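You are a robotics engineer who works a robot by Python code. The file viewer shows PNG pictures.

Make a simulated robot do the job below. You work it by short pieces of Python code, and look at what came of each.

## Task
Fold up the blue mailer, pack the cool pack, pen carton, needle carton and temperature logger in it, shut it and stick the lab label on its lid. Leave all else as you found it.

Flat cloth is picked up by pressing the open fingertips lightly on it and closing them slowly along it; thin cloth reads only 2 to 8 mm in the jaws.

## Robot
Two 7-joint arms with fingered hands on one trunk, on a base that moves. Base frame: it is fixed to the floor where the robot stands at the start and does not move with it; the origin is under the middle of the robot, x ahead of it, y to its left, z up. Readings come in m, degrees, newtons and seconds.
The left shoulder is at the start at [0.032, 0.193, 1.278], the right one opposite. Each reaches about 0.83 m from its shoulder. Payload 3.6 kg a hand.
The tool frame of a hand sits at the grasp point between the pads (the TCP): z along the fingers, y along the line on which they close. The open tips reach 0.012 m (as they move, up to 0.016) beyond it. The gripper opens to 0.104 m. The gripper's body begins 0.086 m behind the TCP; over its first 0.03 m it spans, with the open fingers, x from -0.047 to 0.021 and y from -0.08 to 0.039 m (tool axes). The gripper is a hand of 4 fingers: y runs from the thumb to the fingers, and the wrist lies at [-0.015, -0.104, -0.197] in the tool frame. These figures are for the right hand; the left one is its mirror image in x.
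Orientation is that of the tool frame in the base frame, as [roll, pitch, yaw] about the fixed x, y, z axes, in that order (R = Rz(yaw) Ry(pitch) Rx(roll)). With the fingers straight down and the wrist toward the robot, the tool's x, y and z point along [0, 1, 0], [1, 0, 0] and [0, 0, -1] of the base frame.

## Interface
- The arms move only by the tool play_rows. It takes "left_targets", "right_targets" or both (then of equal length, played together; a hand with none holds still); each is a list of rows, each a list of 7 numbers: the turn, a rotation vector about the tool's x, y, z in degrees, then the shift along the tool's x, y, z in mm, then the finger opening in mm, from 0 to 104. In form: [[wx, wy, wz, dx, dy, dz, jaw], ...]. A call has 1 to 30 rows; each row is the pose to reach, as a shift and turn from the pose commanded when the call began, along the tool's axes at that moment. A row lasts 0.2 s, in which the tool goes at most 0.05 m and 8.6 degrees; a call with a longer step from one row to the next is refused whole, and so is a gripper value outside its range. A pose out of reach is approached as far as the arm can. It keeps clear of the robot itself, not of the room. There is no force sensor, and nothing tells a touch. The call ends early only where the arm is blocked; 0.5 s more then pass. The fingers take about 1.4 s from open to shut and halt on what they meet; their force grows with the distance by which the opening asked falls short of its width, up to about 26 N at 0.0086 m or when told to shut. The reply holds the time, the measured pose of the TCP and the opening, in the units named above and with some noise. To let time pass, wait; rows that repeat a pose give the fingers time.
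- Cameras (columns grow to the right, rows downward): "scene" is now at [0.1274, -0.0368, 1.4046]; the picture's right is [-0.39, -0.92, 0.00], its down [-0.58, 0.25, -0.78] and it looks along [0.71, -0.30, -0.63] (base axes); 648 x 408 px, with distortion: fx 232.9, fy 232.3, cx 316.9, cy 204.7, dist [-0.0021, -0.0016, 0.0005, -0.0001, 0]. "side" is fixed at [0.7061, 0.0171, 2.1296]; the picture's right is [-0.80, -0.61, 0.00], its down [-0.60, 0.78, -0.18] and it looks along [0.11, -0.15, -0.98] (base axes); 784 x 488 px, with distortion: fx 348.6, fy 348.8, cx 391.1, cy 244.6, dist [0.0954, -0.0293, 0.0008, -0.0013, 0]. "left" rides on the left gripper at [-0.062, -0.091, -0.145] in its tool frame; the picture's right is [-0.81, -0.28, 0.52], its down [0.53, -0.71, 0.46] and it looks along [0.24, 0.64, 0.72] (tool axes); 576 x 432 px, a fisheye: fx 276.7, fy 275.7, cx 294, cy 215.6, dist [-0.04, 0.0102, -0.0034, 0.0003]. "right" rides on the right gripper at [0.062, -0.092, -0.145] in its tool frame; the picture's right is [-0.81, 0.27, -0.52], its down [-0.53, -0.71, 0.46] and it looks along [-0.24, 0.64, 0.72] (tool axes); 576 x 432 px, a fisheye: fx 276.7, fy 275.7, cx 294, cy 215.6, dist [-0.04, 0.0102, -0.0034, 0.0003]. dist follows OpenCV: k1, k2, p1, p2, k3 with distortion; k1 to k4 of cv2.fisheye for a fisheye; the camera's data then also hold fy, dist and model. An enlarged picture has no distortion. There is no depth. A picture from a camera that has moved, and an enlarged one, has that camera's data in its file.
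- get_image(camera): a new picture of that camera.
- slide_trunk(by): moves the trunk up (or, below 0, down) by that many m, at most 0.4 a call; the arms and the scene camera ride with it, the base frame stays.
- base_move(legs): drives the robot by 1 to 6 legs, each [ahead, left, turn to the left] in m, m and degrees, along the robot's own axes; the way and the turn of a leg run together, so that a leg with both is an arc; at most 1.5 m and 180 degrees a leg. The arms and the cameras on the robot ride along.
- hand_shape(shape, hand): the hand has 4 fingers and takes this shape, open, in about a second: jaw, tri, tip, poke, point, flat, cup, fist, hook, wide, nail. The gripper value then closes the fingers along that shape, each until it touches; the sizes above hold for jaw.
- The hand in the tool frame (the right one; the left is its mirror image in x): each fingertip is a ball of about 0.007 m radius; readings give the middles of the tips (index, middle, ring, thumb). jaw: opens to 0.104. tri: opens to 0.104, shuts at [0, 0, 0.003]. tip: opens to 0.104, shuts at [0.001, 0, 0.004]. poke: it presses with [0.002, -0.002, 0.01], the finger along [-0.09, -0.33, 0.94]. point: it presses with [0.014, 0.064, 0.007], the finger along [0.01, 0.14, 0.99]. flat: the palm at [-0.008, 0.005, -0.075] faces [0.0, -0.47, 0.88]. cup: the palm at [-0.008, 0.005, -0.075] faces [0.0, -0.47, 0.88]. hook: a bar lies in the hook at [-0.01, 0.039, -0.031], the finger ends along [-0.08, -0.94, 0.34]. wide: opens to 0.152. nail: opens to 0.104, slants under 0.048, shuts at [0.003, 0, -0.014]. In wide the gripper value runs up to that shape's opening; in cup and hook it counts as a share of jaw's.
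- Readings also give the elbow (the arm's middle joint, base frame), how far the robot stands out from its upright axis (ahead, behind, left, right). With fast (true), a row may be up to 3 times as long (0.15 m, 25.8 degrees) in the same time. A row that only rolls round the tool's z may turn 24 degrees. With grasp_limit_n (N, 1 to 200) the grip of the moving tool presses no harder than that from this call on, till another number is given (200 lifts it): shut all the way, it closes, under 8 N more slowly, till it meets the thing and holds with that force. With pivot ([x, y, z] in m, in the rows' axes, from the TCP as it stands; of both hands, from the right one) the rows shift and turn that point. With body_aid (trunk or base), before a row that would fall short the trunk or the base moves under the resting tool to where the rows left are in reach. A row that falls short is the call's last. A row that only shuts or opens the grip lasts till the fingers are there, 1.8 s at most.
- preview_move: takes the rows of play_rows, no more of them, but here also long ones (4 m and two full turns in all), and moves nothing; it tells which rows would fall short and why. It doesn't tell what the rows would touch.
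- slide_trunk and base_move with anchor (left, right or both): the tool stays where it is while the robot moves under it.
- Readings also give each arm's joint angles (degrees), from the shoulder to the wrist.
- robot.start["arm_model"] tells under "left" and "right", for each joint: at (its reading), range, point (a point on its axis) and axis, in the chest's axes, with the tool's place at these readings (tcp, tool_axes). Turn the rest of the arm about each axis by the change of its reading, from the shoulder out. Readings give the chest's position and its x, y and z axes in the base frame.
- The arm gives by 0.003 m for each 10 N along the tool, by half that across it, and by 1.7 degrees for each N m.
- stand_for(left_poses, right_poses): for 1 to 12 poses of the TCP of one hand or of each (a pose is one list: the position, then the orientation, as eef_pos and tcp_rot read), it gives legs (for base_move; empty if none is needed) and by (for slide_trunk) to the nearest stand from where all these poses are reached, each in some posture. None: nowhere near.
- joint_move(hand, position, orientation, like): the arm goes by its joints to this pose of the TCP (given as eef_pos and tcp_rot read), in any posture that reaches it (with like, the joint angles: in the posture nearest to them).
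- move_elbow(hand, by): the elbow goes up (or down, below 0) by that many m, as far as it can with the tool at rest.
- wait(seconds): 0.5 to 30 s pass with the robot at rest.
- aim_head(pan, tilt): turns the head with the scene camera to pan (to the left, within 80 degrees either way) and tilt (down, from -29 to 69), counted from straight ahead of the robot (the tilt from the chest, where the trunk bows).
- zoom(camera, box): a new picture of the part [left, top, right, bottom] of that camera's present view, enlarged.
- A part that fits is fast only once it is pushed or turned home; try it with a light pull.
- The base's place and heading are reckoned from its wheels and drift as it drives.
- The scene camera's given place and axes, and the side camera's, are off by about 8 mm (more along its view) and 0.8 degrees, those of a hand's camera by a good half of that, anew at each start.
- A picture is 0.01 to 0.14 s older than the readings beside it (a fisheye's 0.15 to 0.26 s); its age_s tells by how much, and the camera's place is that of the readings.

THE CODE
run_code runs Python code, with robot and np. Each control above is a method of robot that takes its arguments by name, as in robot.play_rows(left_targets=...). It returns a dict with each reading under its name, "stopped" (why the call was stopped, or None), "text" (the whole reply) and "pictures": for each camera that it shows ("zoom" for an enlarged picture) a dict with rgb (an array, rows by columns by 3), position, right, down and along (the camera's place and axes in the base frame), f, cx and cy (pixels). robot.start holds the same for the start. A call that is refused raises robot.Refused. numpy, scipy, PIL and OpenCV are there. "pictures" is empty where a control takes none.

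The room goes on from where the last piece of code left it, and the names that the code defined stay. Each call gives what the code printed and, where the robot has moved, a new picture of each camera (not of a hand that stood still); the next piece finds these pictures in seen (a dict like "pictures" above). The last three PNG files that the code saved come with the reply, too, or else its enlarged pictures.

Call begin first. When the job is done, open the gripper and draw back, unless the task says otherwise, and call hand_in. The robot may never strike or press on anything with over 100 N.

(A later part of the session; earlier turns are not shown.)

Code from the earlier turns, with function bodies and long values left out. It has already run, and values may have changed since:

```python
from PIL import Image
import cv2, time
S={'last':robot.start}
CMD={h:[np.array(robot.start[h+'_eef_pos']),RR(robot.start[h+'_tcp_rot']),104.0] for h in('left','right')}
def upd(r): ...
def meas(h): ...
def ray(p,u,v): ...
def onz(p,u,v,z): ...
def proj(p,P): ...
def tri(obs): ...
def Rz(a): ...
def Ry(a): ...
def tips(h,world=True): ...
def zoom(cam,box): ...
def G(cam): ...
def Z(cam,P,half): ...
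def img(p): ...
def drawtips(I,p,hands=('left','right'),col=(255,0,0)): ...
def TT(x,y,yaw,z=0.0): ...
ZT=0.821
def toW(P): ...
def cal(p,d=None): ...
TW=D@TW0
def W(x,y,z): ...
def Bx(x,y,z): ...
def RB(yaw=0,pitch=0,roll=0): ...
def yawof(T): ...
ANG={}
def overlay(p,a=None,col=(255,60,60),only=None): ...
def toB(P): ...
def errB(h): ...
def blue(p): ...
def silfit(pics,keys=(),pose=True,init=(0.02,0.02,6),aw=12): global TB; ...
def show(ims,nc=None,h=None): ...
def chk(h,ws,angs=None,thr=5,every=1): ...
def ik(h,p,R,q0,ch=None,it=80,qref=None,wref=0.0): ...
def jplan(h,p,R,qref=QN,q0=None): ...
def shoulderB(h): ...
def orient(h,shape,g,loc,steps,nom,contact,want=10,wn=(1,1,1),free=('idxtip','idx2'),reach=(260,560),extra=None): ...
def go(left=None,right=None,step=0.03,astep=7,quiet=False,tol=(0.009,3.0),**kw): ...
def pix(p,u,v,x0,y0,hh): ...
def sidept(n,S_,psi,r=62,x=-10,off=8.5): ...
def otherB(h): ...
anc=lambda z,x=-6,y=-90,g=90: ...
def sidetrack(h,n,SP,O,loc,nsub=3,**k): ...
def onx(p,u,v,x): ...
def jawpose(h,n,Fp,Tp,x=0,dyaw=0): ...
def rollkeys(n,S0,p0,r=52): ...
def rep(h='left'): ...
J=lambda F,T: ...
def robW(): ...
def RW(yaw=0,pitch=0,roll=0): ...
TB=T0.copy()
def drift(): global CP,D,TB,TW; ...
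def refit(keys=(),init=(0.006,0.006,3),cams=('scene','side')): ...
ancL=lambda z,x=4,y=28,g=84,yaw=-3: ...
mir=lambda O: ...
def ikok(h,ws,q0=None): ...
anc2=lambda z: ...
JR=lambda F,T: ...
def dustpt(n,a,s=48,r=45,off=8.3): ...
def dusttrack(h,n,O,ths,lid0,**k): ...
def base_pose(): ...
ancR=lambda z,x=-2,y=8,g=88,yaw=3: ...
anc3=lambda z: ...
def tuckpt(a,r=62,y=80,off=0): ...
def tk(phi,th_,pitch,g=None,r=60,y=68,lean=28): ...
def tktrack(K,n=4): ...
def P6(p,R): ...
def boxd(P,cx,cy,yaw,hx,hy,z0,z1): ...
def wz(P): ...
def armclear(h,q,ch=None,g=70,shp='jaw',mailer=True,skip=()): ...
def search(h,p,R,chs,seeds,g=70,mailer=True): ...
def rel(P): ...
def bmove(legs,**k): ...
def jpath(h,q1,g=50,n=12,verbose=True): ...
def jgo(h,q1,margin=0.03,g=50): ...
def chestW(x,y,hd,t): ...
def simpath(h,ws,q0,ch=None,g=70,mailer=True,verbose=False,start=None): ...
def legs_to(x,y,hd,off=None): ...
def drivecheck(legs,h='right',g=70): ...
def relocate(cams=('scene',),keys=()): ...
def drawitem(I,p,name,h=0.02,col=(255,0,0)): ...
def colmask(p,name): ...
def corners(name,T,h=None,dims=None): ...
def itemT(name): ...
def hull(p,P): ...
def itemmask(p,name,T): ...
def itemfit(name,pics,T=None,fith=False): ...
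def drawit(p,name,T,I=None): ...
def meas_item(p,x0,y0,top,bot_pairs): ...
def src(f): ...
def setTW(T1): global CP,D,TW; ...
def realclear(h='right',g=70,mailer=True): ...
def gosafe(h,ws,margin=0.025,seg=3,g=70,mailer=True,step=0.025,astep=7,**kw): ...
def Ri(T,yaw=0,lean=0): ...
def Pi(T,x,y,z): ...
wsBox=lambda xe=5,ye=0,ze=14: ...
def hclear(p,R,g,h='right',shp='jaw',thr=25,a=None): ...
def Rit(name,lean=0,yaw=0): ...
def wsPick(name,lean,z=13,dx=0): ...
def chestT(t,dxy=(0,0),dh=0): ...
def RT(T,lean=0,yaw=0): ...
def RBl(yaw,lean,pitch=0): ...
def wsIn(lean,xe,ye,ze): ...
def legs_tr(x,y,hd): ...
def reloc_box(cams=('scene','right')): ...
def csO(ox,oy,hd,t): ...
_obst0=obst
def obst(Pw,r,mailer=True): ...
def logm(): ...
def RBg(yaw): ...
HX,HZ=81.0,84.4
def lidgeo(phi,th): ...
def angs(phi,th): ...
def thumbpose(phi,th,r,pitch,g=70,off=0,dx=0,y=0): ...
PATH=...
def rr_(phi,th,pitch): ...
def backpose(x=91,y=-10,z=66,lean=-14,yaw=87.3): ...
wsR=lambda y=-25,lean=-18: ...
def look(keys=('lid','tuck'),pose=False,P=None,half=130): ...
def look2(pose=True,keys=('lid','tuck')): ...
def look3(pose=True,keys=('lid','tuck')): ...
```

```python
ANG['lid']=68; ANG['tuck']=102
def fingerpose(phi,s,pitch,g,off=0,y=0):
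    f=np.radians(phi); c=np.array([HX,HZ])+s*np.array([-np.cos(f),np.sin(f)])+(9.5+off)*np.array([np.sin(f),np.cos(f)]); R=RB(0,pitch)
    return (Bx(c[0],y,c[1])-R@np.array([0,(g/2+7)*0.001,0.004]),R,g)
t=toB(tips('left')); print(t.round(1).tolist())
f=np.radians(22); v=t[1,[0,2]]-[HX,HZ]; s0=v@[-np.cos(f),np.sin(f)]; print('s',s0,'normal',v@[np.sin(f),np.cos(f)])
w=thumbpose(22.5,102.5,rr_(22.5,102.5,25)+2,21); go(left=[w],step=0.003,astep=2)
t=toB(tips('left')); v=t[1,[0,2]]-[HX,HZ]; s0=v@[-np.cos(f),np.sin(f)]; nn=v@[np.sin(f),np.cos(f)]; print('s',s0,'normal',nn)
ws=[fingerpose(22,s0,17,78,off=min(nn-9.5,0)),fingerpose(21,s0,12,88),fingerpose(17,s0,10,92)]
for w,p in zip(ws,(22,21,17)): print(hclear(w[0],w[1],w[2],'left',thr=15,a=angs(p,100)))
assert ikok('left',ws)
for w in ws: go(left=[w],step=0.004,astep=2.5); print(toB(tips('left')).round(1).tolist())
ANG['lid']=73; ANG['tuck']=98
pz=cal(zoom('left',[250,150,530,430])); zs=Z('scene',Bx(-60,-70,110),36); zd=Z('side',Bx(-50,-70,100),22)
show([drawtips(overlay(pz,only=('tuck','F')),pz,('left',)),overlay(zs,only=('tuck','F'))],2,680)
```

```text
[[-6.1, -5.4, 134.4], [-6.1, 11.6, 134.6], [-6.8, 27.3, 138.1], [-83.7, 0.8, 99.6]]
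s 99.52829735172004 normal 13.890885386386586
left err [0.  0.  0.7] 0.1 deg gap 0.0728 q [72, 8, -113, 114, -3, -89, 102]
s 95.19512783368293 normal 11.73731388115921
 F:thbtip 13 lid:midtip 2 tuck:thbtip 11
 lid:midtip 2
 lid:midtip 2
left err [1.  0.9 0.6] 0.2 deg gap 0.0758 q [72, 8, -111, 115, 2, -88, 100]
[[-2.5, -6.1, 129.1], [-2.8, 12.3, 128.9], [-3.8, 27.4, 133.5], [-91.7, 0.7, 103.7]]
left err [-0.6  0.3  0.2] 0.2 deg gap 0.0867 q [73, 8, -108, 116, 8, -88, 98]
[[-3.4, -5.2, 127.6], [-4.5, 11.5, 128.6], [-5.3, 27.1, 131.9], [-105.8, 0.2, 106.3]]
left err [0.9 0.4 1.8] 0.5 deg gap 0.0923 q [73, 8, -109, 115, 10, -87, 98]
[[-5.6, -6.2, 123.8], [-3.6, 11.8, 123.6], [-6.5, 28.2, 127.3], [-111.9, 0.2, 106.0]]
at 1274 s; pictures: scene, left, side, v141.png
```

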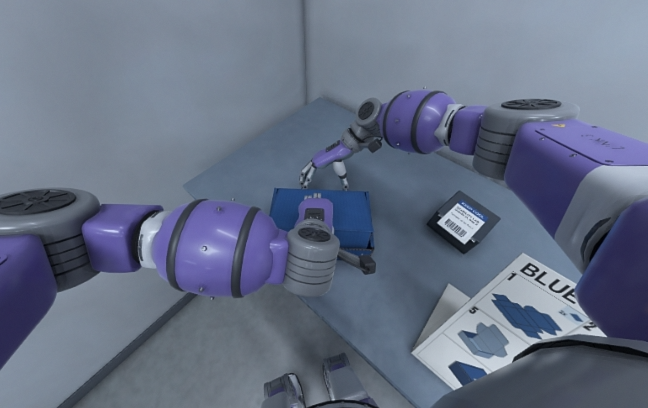

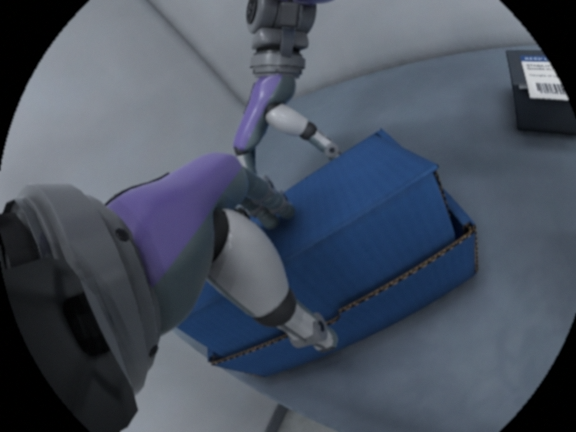

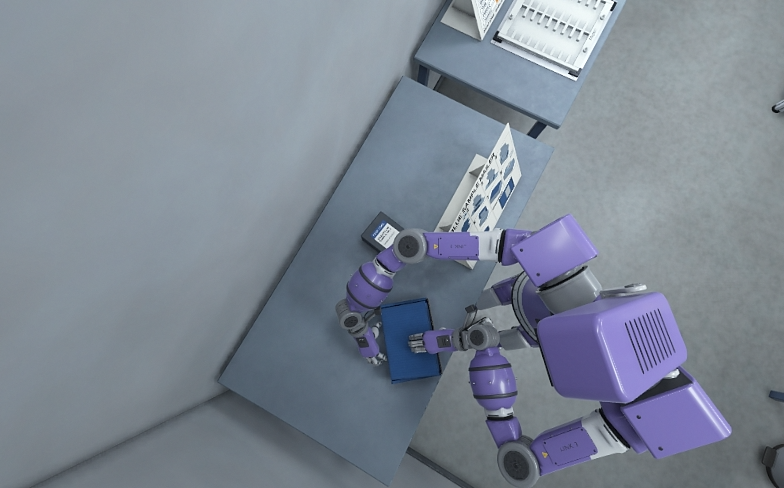

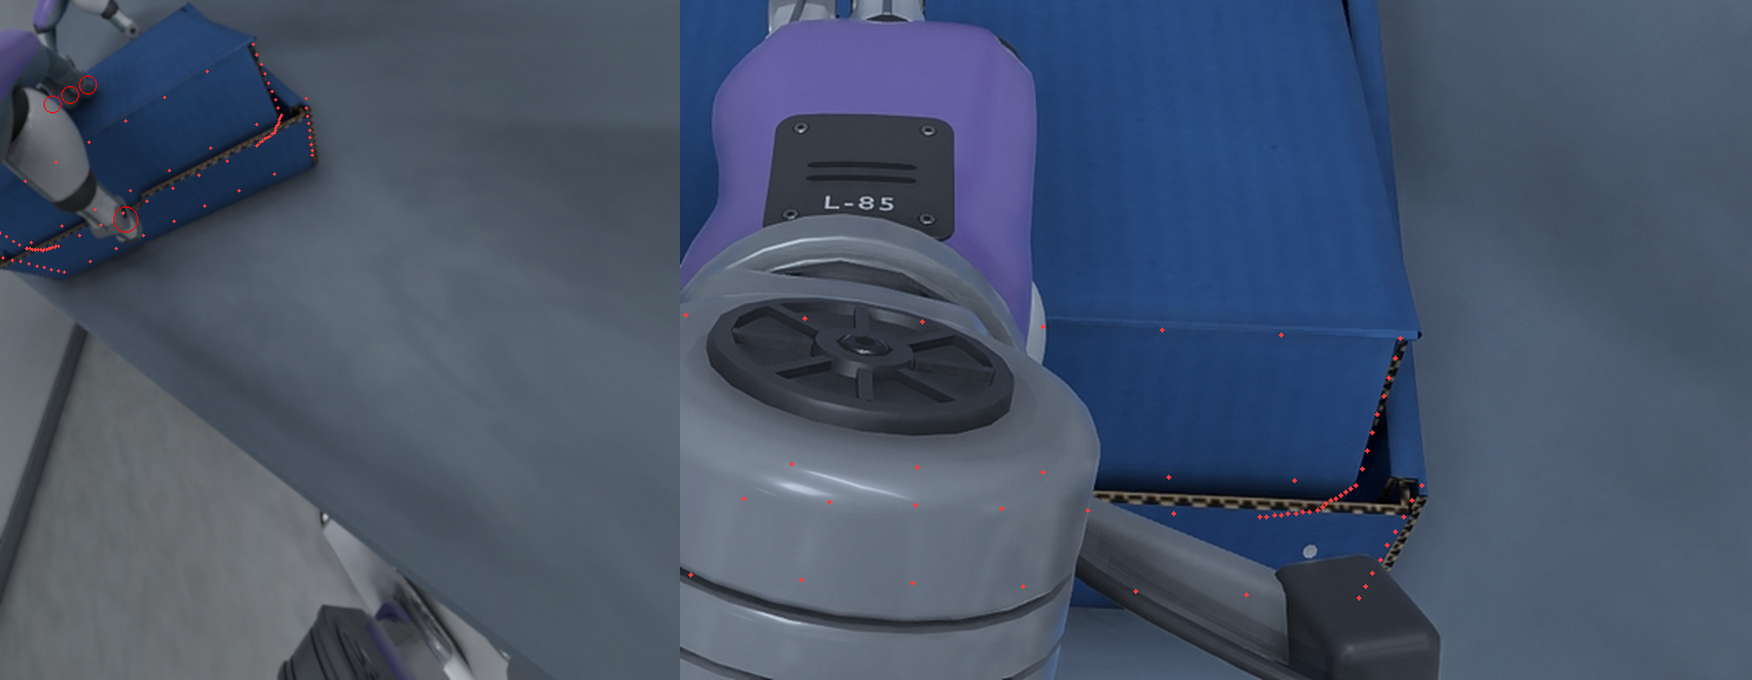

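```python
TB=TB@TT(-0.003,0,0)
s1=s0-3.5
for p in(13,9,5,2.5,0.5):
    go(left=[fingerpose(p,s1,10,92)],step=0.004,quiet=True); print(p,errB('left'),toB(tips('left'))[:2].round(1).tolist())
ANG['lid']=89; ANG['tuck']=90
pz=cal(zoom('left',[250,150,530,430])); zs=Z('scene',Bx(-40,-70,85),40); zd=Z('side',Bx(0,0,85),45)
show([img(G('left')),overlay(zs,only=('lid','F'))],2,640); show([img(zd)],1,640)
```

```text
13 [1.  0.2 0.8] [[-6.9, -5.8, 115.5], [-5.4, 10.7, 115.5]]
9 [1.1 0.5 0.2] [[-8.0, -5.8, 108.8], [-6.1, 11.9, 109.4]]
5 [-0.1  0.4  1.3] [[-10.7, -5.9, 103.6], [-8.8, 11.8, 104.2]]
2.5 [0.4 1.1 1. ] [[-10.8, -5.2, 99.3], [-10.1, 12.6, 99.5]]
0.5 [ 1.2  0.9 -0.8] [[-10.4, -5.4, 94.2], [-10.5, 12.4, 94.0]]
at 1278 s; pictures: scene, right, left, side, v142.png, v143.png
```

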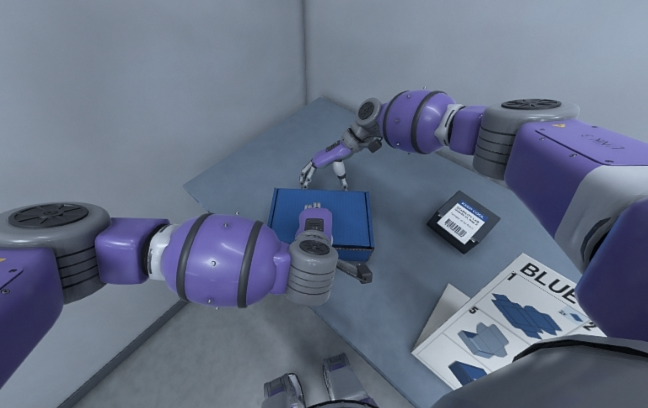

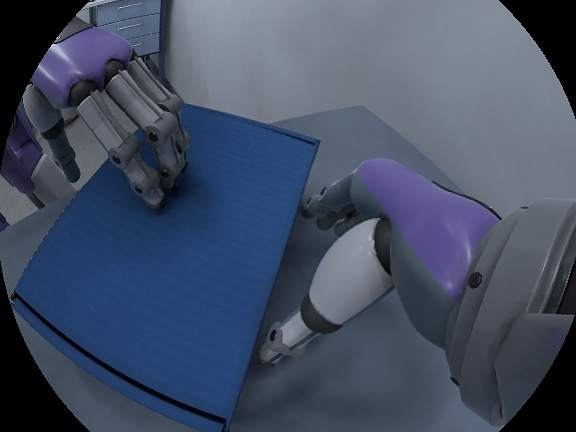

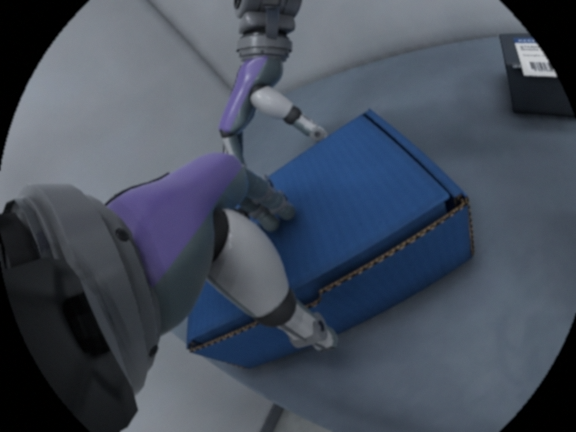

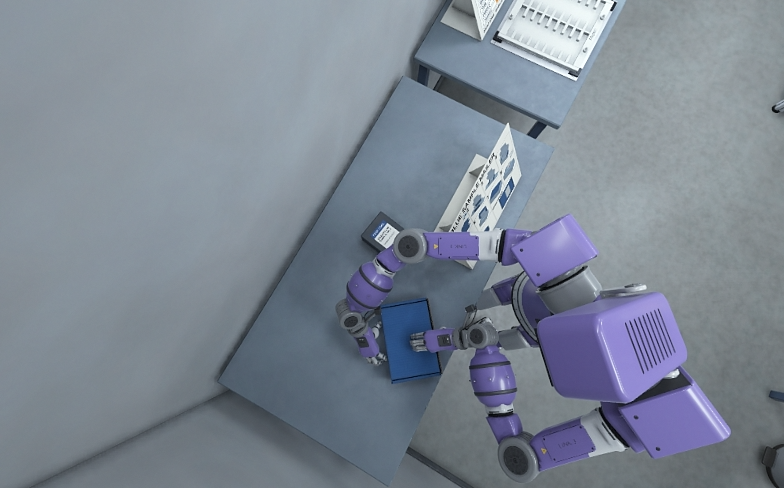

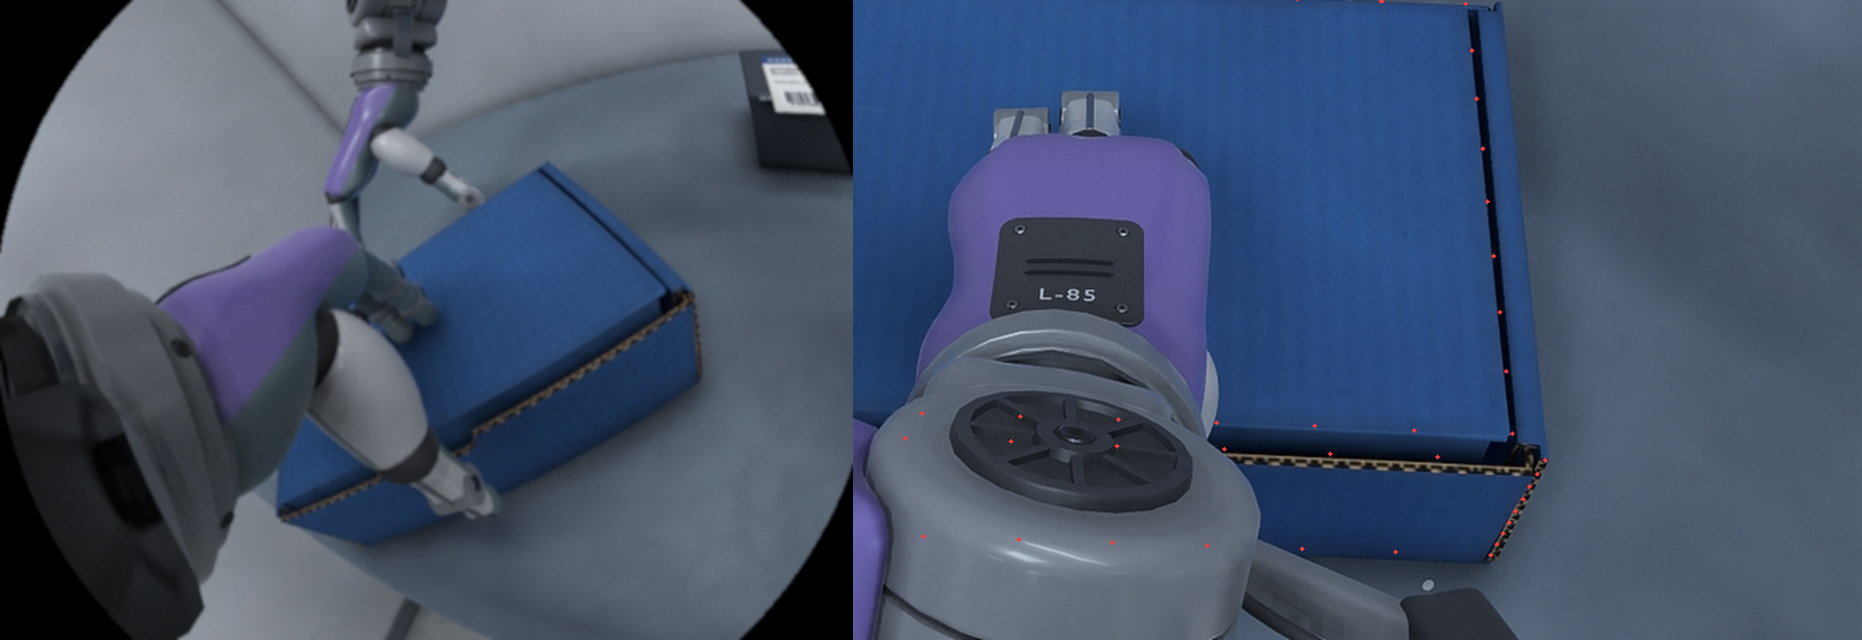

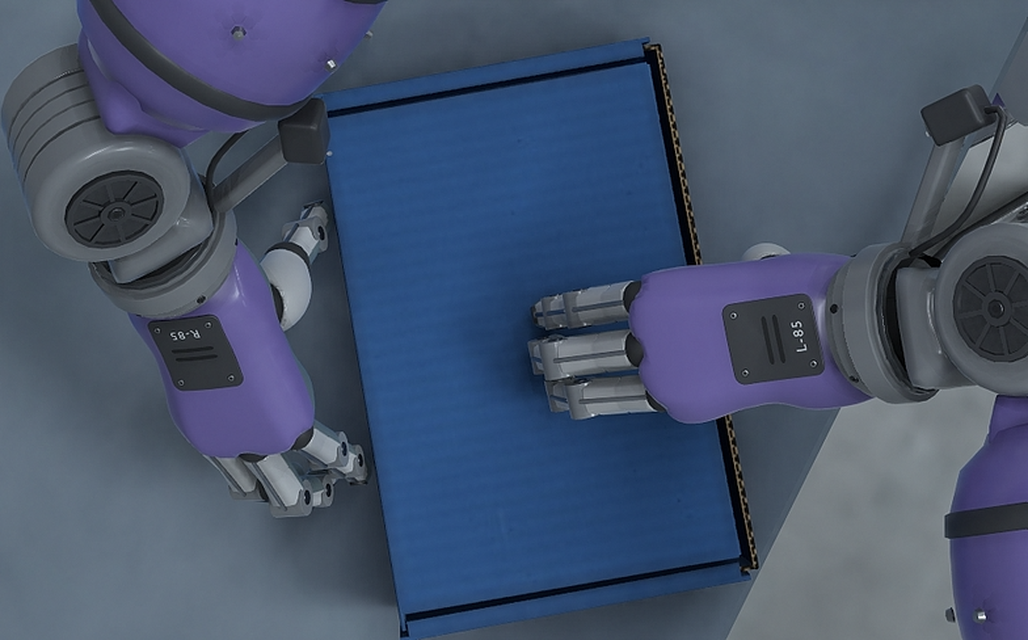

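```python
for p in(-1,-2.2):
    go(left=[fingerpose(p,s1,10,92)],step=0.002,quiet=True); print(p,errB('left'),toB(tips('left'))[:2].round(1).tolist())
za=Z('right',Bx(-70,-115,85),60); pra=G('right')
go(left=[fingerpose(3,s1,10,92)],step=0.003,quiet=True)
go(left=[(Bx(-55,0,150),RB(0,8),92)],step=0.015)
upd(robot.wait(seconds=3))
zb=Z('right',Bx(-70,-115,85),60); zl=cal(zoom('left',[300,130,530,360]))
show([img(za),img(zb),img(zl)],3,620)
```

```text
-1 [ 0.3  0.5 -0.7] [[-11.5, -5.8, 91.9], [-10.0, 12.1, 91.9]]
-2.2 [ 1.1 -1.1  0.2] [[-10.9, -7.4, 90.9], [-9.4, 10.5, 90.9]]
left err [-1.9 -0.3 -0.8] 0.2 deg gap 0.0914 q [76, 8, -104, 118, 18, -89, 95]
at 1285 s; pictures: scene, left, side, v144.png
```

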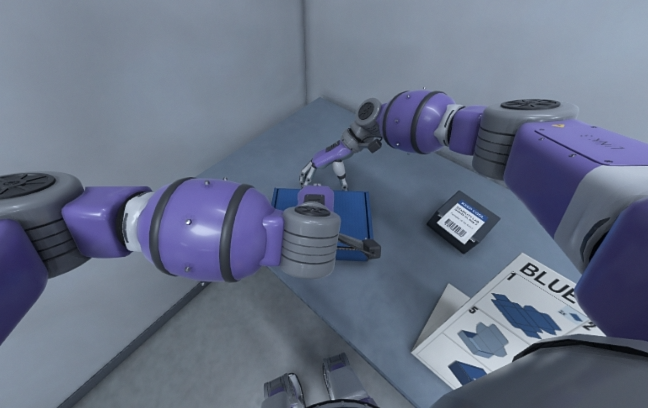

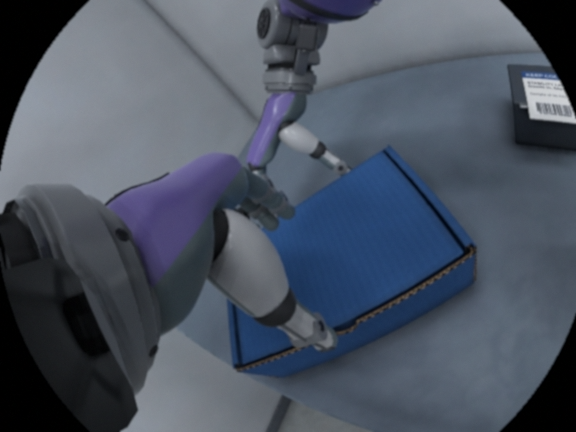

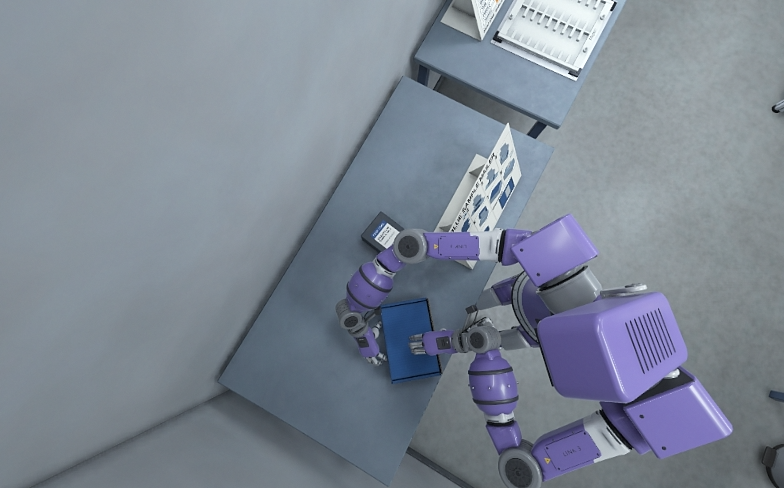

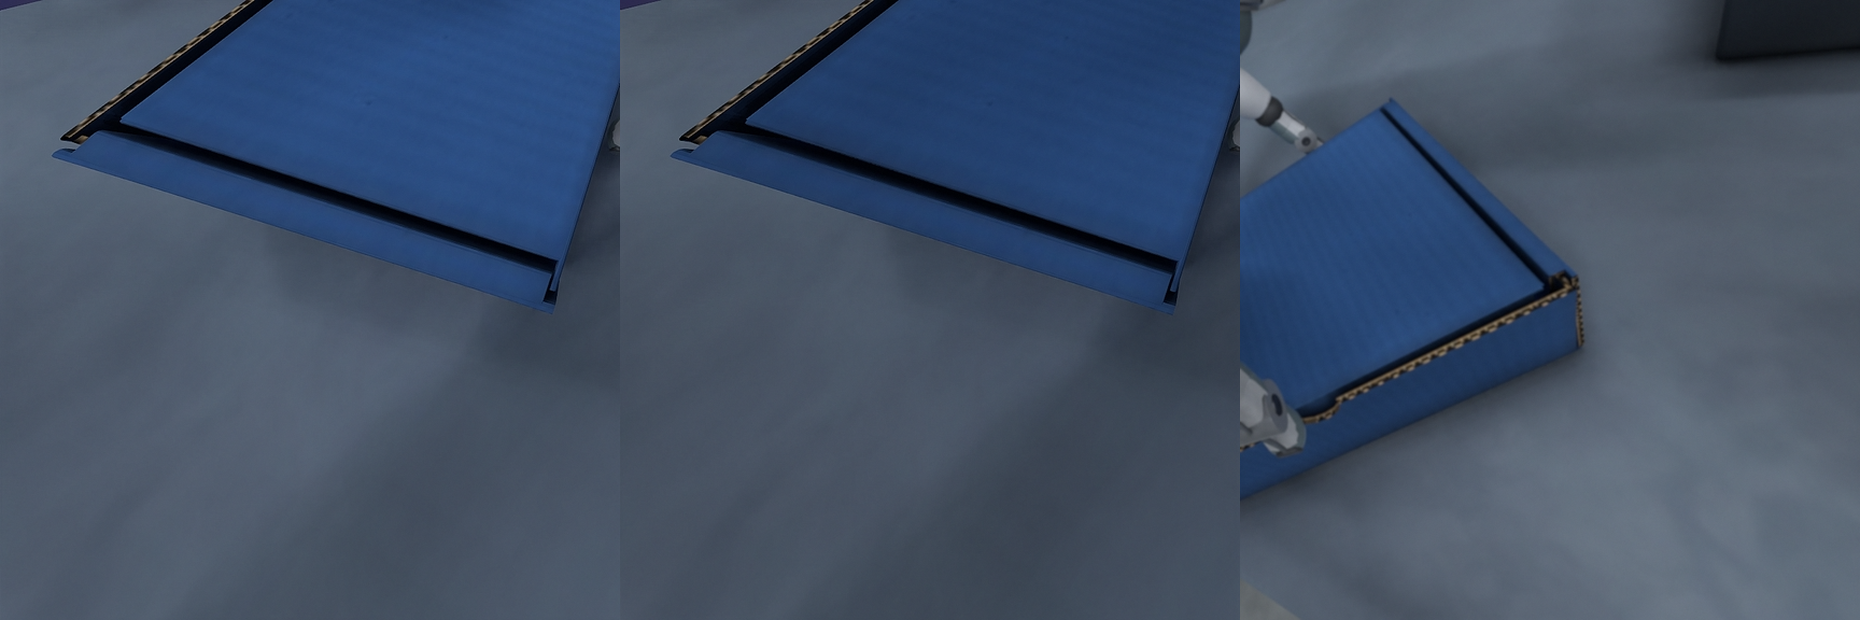

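```python
ANG['lid']=91; ANG['tuck']=88; ANG['DL']=89; ANG['DR']=89
def obst(Pw,r,mailer=True):
    D_=_obst0(Pw,r,False); D_['t2stuff']=boxd(Pw,0.33,-2.05,0,0.33,0.44,0,0.40)-r
    if mailer:
        c_=toW(TB[:3,3])[0]; D_['mailer']=boxd(Pw,c_[0],c_[1],yawof(TB)-yawof(TW),0.085,0.129,0,0.089)-r
    return D_
go(left=[(Bx(-40,120,230),RB(0,5),50)],step=0.03)
gosafe('right',[backpose(x=112,y=-8,z=68,lean=-20),backpose(x=118,y=-60,z=130,lean=-20)],g=104,mailer=False,step=0.02,seg=5)
ws=[(W(0.36,-0.55,ZT+0.20),RW(115),60),(W(0.36,-0.62,ZT+0.19),RW(100),40)]
r=simpath('right',ws,S['last']['right_joint angles'],g=60,start=tuple(CMD['right'])); print(r); assert r[0][0]>0.04
gosafe('right',ws,g=60,step=0.03,seg=4)
refit(cams=('scene','right'),init=(0.003,0.003,1))
pD1=Z('right',W(0.39,-0.72,ZT+0.06),90); pD2=Z('scene',W(0.39,-0.72,ZT+0.05),40); pD3=Z('side',W(0.39,-0.72,ZT+0.05),30)
show([img(pD1),img(pD2)],2,720); show([img(Z('scene',Bx(0,0,85),70))],1,600)
```

```text
left err [-1.6  0.7 -0.3] 0.4 deg gap 0.0534 q [88, 32, -96, 130, 35, -80, 84]
q [72, 35, -88, 47, 128, -65, -67] elbow [ 0.279 -0.65   0.37 ] {'card': (0.09, 'upper')}
q [78, 46, -88, 59, 129, -69, -63] elbow [ 0.309 -0.696  0.407] {}
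((0.051, 'mailer', 'thbtip', 0), 34, [[81, 86, -88, 99, 118, -51, -57], [78, 100, -92, 110, 115, -39, -49]])
q [78, 86, -85, 100, 117, -51, -57] elbow [ 0.306 -0.896  0.472] {}
q [78, 100, -92, 110, 115, -39, -49] elbow [ 0.271 -0.961  0.494] {}
silfit W [ 0.1677 -0.4377] yaw 36.7 {}
at 1292 s; pictures: scene, right, left, side, v145.png, v146.png
```

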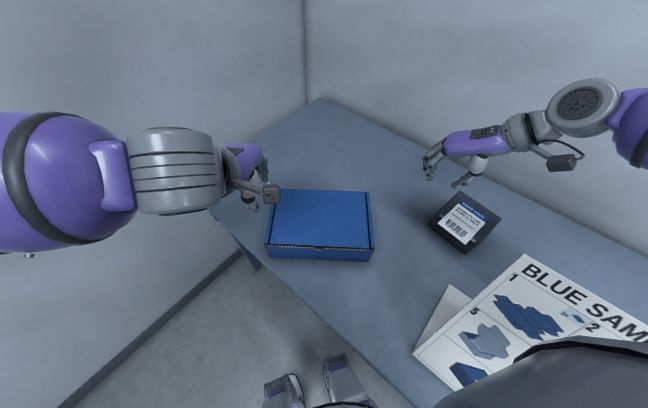

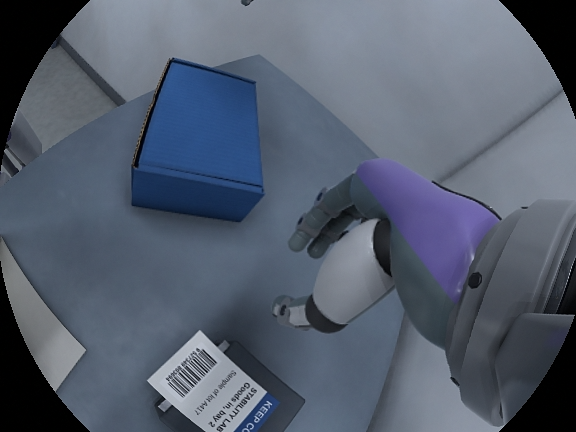

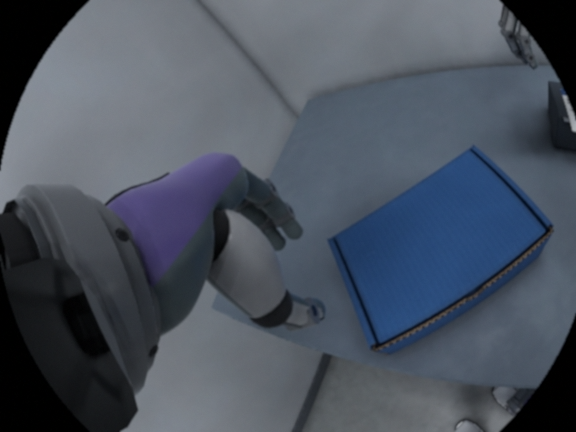

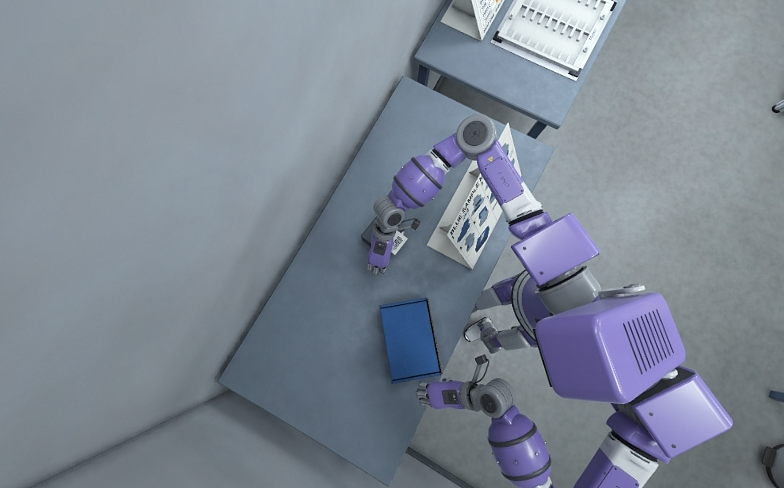

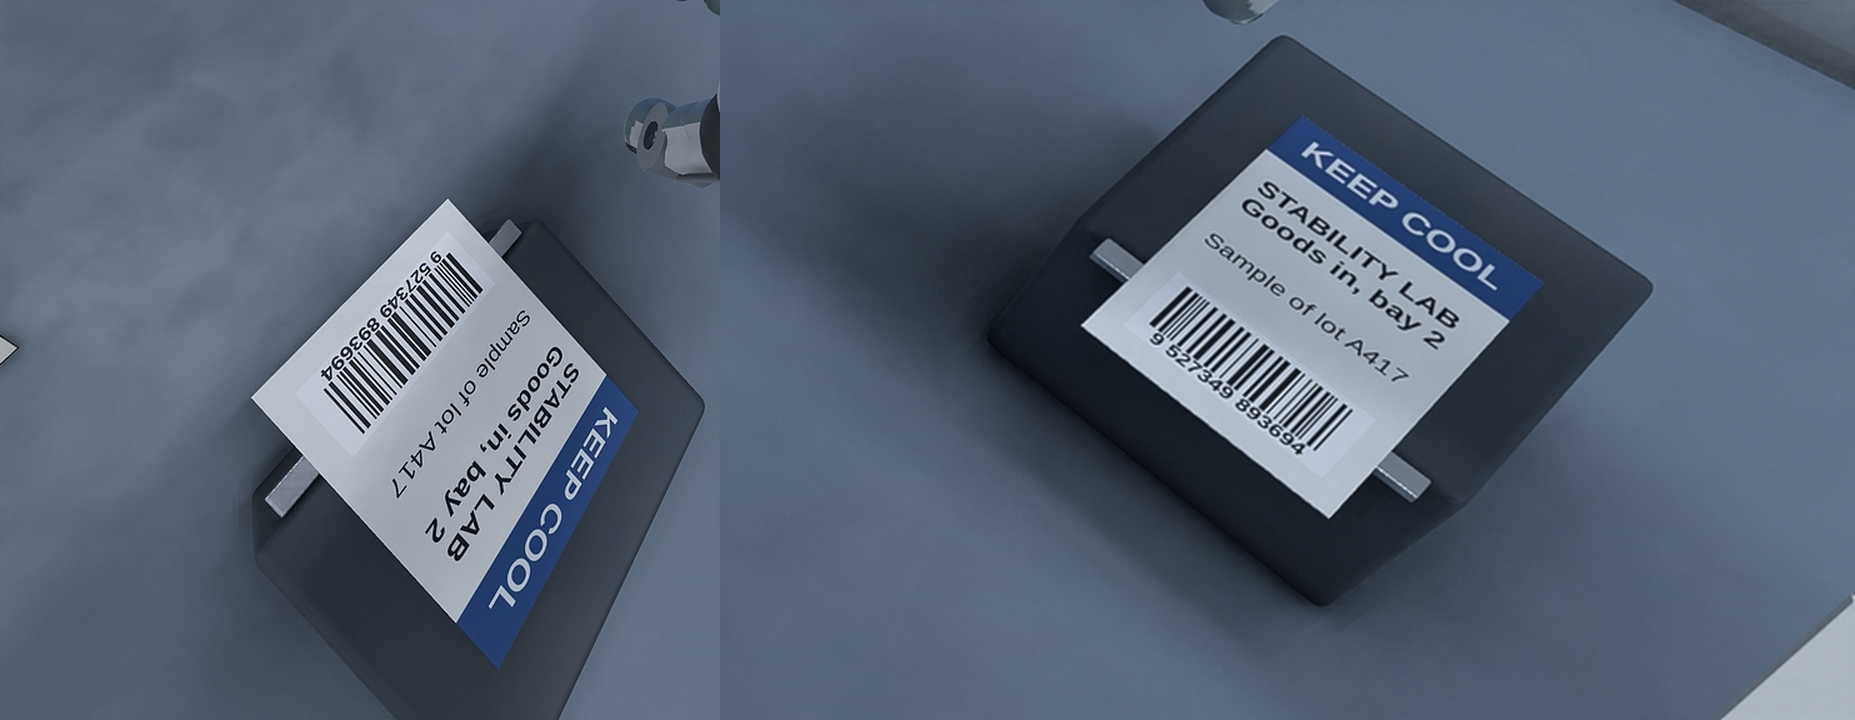

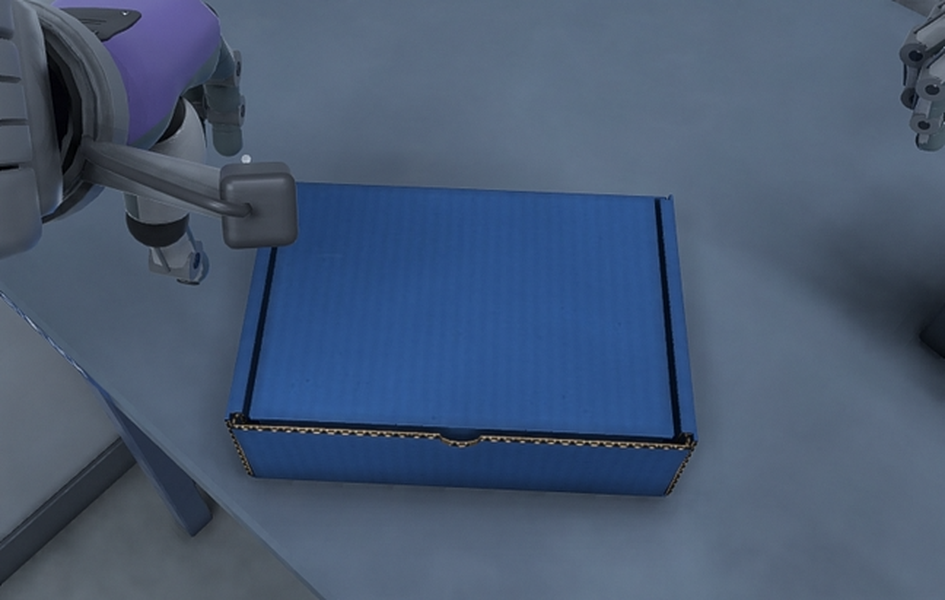

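```python
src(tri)
s1_=pD1['rgb'].shape[0]/720; s2_=pD2['rgb'].shape[0]/720
pairs={'FL':((448,198),(361,325)),'FR':((251,398),(609,518)),'BR':((500,669),(826,282)),'BL':((638,412),(584,116)),
 'barL_f':((510,220),(370,255)),'barL_b':((521,234),(385,237)),'barR_f':((265,496),(696,501)),'barR_b':((279,518),(711,483))}
def tri2(p,a,q,b):
    o1,d1=ray(p,*a); o2,d2=ray(q,*b); t=np.linalg.lstsq(np.c_[d1,-d2],o2-o1,rcond=None)[0]; A_,B_=o1+t[0]*d1,o2+t[1]*d2
    return (A_+B_)/2,np.linalg.norm(A_-B_)
LP={}
for k,(a,b) in pairs.items():
    P,e=tri2(pD1,np.array(a)*s1_,pD2,np.array(b)*s2_); LP[k]=P; print(k,wz(P[None])[0].round(4),'gap %.1f'%(e*1000))
for a,b in(('FL','FR'),('BL','BR'),('FL','BL'),('FR','BR')): print(a,b,round(np.linalg.norm(LP[a]-LP[b])*1000,1))
for uv in((988-720,340),(1325-720,605)): print('foot',wz(onz(pD2,uv[0]*s2_,uv[1]*s2_,ZT)[None]).round(4))
```

```text
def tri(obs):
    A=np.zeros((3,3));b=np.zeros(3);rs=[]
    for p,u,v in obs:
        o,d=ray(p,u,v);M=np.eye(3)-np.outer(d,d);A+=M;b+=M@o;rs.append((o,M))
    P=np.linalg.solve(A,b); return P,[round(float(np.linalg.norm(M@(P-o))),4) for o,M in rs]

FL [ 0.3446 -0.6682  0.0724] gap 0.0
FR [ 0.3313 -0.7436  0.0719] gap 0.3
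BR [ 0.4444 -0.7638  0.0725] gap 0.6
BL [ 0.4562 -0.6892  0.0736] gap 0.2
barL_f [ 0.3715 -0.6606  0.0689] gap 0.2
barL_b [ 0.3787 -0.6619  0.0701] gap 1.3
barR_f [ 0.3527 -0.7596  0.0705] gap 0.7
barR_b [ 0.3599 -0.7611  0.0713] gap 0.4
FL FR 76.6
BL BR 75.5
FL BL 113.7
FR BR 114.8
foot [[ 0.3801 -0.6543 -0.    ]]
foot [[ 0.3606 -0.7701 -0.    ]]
at 1292 s; pictures: none, as the robot has not moved
```

```python
fc=(LP['FL']+LP['FR'])/2; bc=(LP['BL']+LP['BR'])/2; dL=bc-fc; yawL=np.degrees(np.arctan2(dL[1],dL[0]))
TL=TT(fc[0],fc[1],yawL); print(toW(fc),yawL-yawof(TW),fc[2]-ZT)
U0=np.array([[0,0,1.],[-1,0,0],[0,-1,0]])
def RU(T,yaw=0,tilt=0): return T[:3,:3]@Rz(yaw)@Ry(tilt)@U0
print(RU(np.eye(4),0,20)@[0,0,1])
ZL=72.3
wsG=[(Pi(TL,-50,0,140),RU(TL,-6,10)),(Pi(TL,-30,0,ZL+2),RU(TL,-6)),(Pi(TL,7,0,ZL),RU(TL,-6)),(Pi(TL,-20,0,ZL+70),RU(TL,-6,10))]
wsPl=[(Bx(-50,0,170),RU(TB,0,15)),(Bx(-50,0,118),RU(TB,0,18)),(Bx(-100,0,120),RU(TB,0,18))]
seeds=[[70,20,-100,110,20,-70,-90],[50,10,-70,100,0,-70,-120],[90,10,-110,100,30,-60,-70]]
for cs in [(-0.155,-0.69,58,0.028),(-0.2,-0.75,45,0.028),(-0.2,-0.75,30,0.028),(-0.25,-0.72,30,0.028),(-0.2,-0.70,15,0.028),(-0.25,-0.68,15,0.028),(-0.2,-0.80,35,0.028),(-0.17,-0.76,45,0.028)]:
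    ch=chestW(*cs); out=[]
    for ws in(wsG,wsPl):
        best=None
        for sd in seeds:
            r=simpath('left',ws,sd,ch=ch,g=20,mailer=(ws is wsG))
            if r and(best is None or r[1]>best[1]): best=r
        out.append(None if best is None else (best[1],best[2][-2],{k:round(v[0],3) for k,v in armclear('left',best[2][-2],ch,20).items() if k in('card','table','mailer')}))
    print(cs,'\n   G',out[0],'\n   P',out[1])
```

```text
[[ 0.3379 -0.7059  0.8932]] -10.388006488532897 0.07215185265944979
[ 0.9397  0.     -0.342 ]
(-0.155, -0.69, 58, 0.028) 
   G None 
   P (20, [84, -2, -121, 113, 28, -80, -68], {'card': 0.209, 'table': 0.092, 'mailer': -0.008})
(-0.2, -0.75, 45, 0.028) 
   G (5, [51, -18, -89, 49, 19, -24, -149], {'card': 0.055, 'table': 0.021, 'mailer': 0.06}) 
   P (26, [87, 11, -119, 109, 31, -74, -69], {'card': 0.204, 'table': 0.091, 'mailer': -0.009})
(-0.2, -0.75, 30, 0.028) 
   G (20, [50, -3, -81, 65, 7, -32, -137], {'card': 0.049, 'table': 0.032, 'mailer': 0.071}) 
   P (18, [68, 31, -99, 118, 20, -88, -78], {'card': 0.206, 'table': 0.093, 'mailer': -0.007})
(-0.25, -0.72, 30, 0.028) 
   G (5, [64, -18, -107, 39, 15, -20, -113], {'card': 0.055, 'table': 0.021, 'mailer': 0.06}) 
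   P (28, [87, 16, -117, 108, 33, -79, -63], {'card': 0.206, 'table': 0.097, 'mailer': -0.003})
(-0.2, -0.7, 15, 0.028) 
   G (28, [65, 5, -104, 73, -1, -43, -94], {'card': 0.053, 'table': 0.029, 'mailer': 0.066}) 
   P (12, [84, 30, -121, 126, 28, -92, -47], {'card': 0.208, 'table': 0.093, 'mailer': -0.007})
(-0.25, -0.68, 15, 0.028) 
   G (18, [65, -5, -103, 54, 5, -34, -99], {'card': 0.052, 'table': 0.021, 'mailer': 0.062}) 
   P (19, [85, 24, -117, 116, 33, -88, -51], {'card': 0.204, 'table': 0.094, 'mailer': -0.005})
(-0.2, -0.8, 35, 0.028) 
   G (21, [52, -2, -82, 62, 17, -27, -146], {'card': 0.052, 'table': 0.024, 'mailer': 0.063}) 
   P (21, [71, 34, -99, 114, 22, -79, -85], {'card': 0.213, 'table': 0.094, 'mailer': -0.006})
(-0.17, -0.76, 45, 0.028) 
   G (12, [49, -11, -88, 62, 14, -29, -146], {'card': 0.05, 'table': 0.027, 'mailer': 0.067}) 
   P (20, [69, 23, -102, 115, 20, -83, -86], {'card': 0.208, 'table': 0.087, 'mailer': -0.012})
at 1292 s; pictures: none, as the robot has not moved
```

```python
gosafe('right',[(W(0.40,-0.58,ZT+0.36),RW(115),40)],g=40,step=0.035,seg=5)
legs=legs_tr(-0.21,-0.72,22); print(legs)
assert drivecheck(legs,'right',40)>0.05 and drivecheck(legs,'left',50)>0.05
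bmove(legs); upd(robot.aim_head(pan=-55,tilt=50))
print(wz(meas('right')[0][None]),wz(meas('left')[0][None]))
zc=Z('scene',W(0.095,-1.07,ZT+0.06),45); zc2=Z('scene',W(0.12,-1.0,ZT+0.1),75)
# rectify onto the card plane
o=W(0.065,-0.767,ZT); ex=TW[:3,:3]@[0,-1,0]; ey=TW[:3,:3]@np.array([0.142,0,0.274])/0.3086
def rect(p,x0,x1,y0,y1,res):
    X,Y=np.meshgrid(np.arange(x0,x1,res),np.arange(y1,y0,-res)); P=o+X.reshape(-1,1)*ex+Y.reshape(-1,1)*ey; uv=proj(p,P).astype(np.float32)
    return Image.fromarray(cv2.remap(p['rgb'],uv[:,0].reshape(X.shape),uv[:,1].reshape(X.shape),cv2.INTER_CUBIC))
show([rect(zc2,0,0.43,0,0.2,0.00035)]); show([rect(zc,0.2,0.43,0,0.19,0.0002)])
```

```text
q [90, 88, -68, 92, 119, -80, -52] elbow [ 0.303 -0.907  0.491] {}
[[np.float64(-0.05518342563207381), np.float64(0.02375620170128994), 0], [0, 0, np.float64(-36.243609110567334)]]
drive worst (0.117, 'card', 'thbtip', [0, 0, np.float64(-36.243609110567334)], np.float64(1.0))
drive worst (0.128, 'mailer', 'thbtip', [np.float64(-0.05518342563207381), np.float64(0.02375620170128994), 0], np.float64(0.0))
stopped None (array([-0.208, -0.719,  1.31 ]), np.float64(21.3))
[[ 0.3007 -0.9653  0.3602]] [[ 0.158  -0.592   0.2296]]
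at 1298 s; pictures: scene, right, left, side, v147.png, v148.png
```

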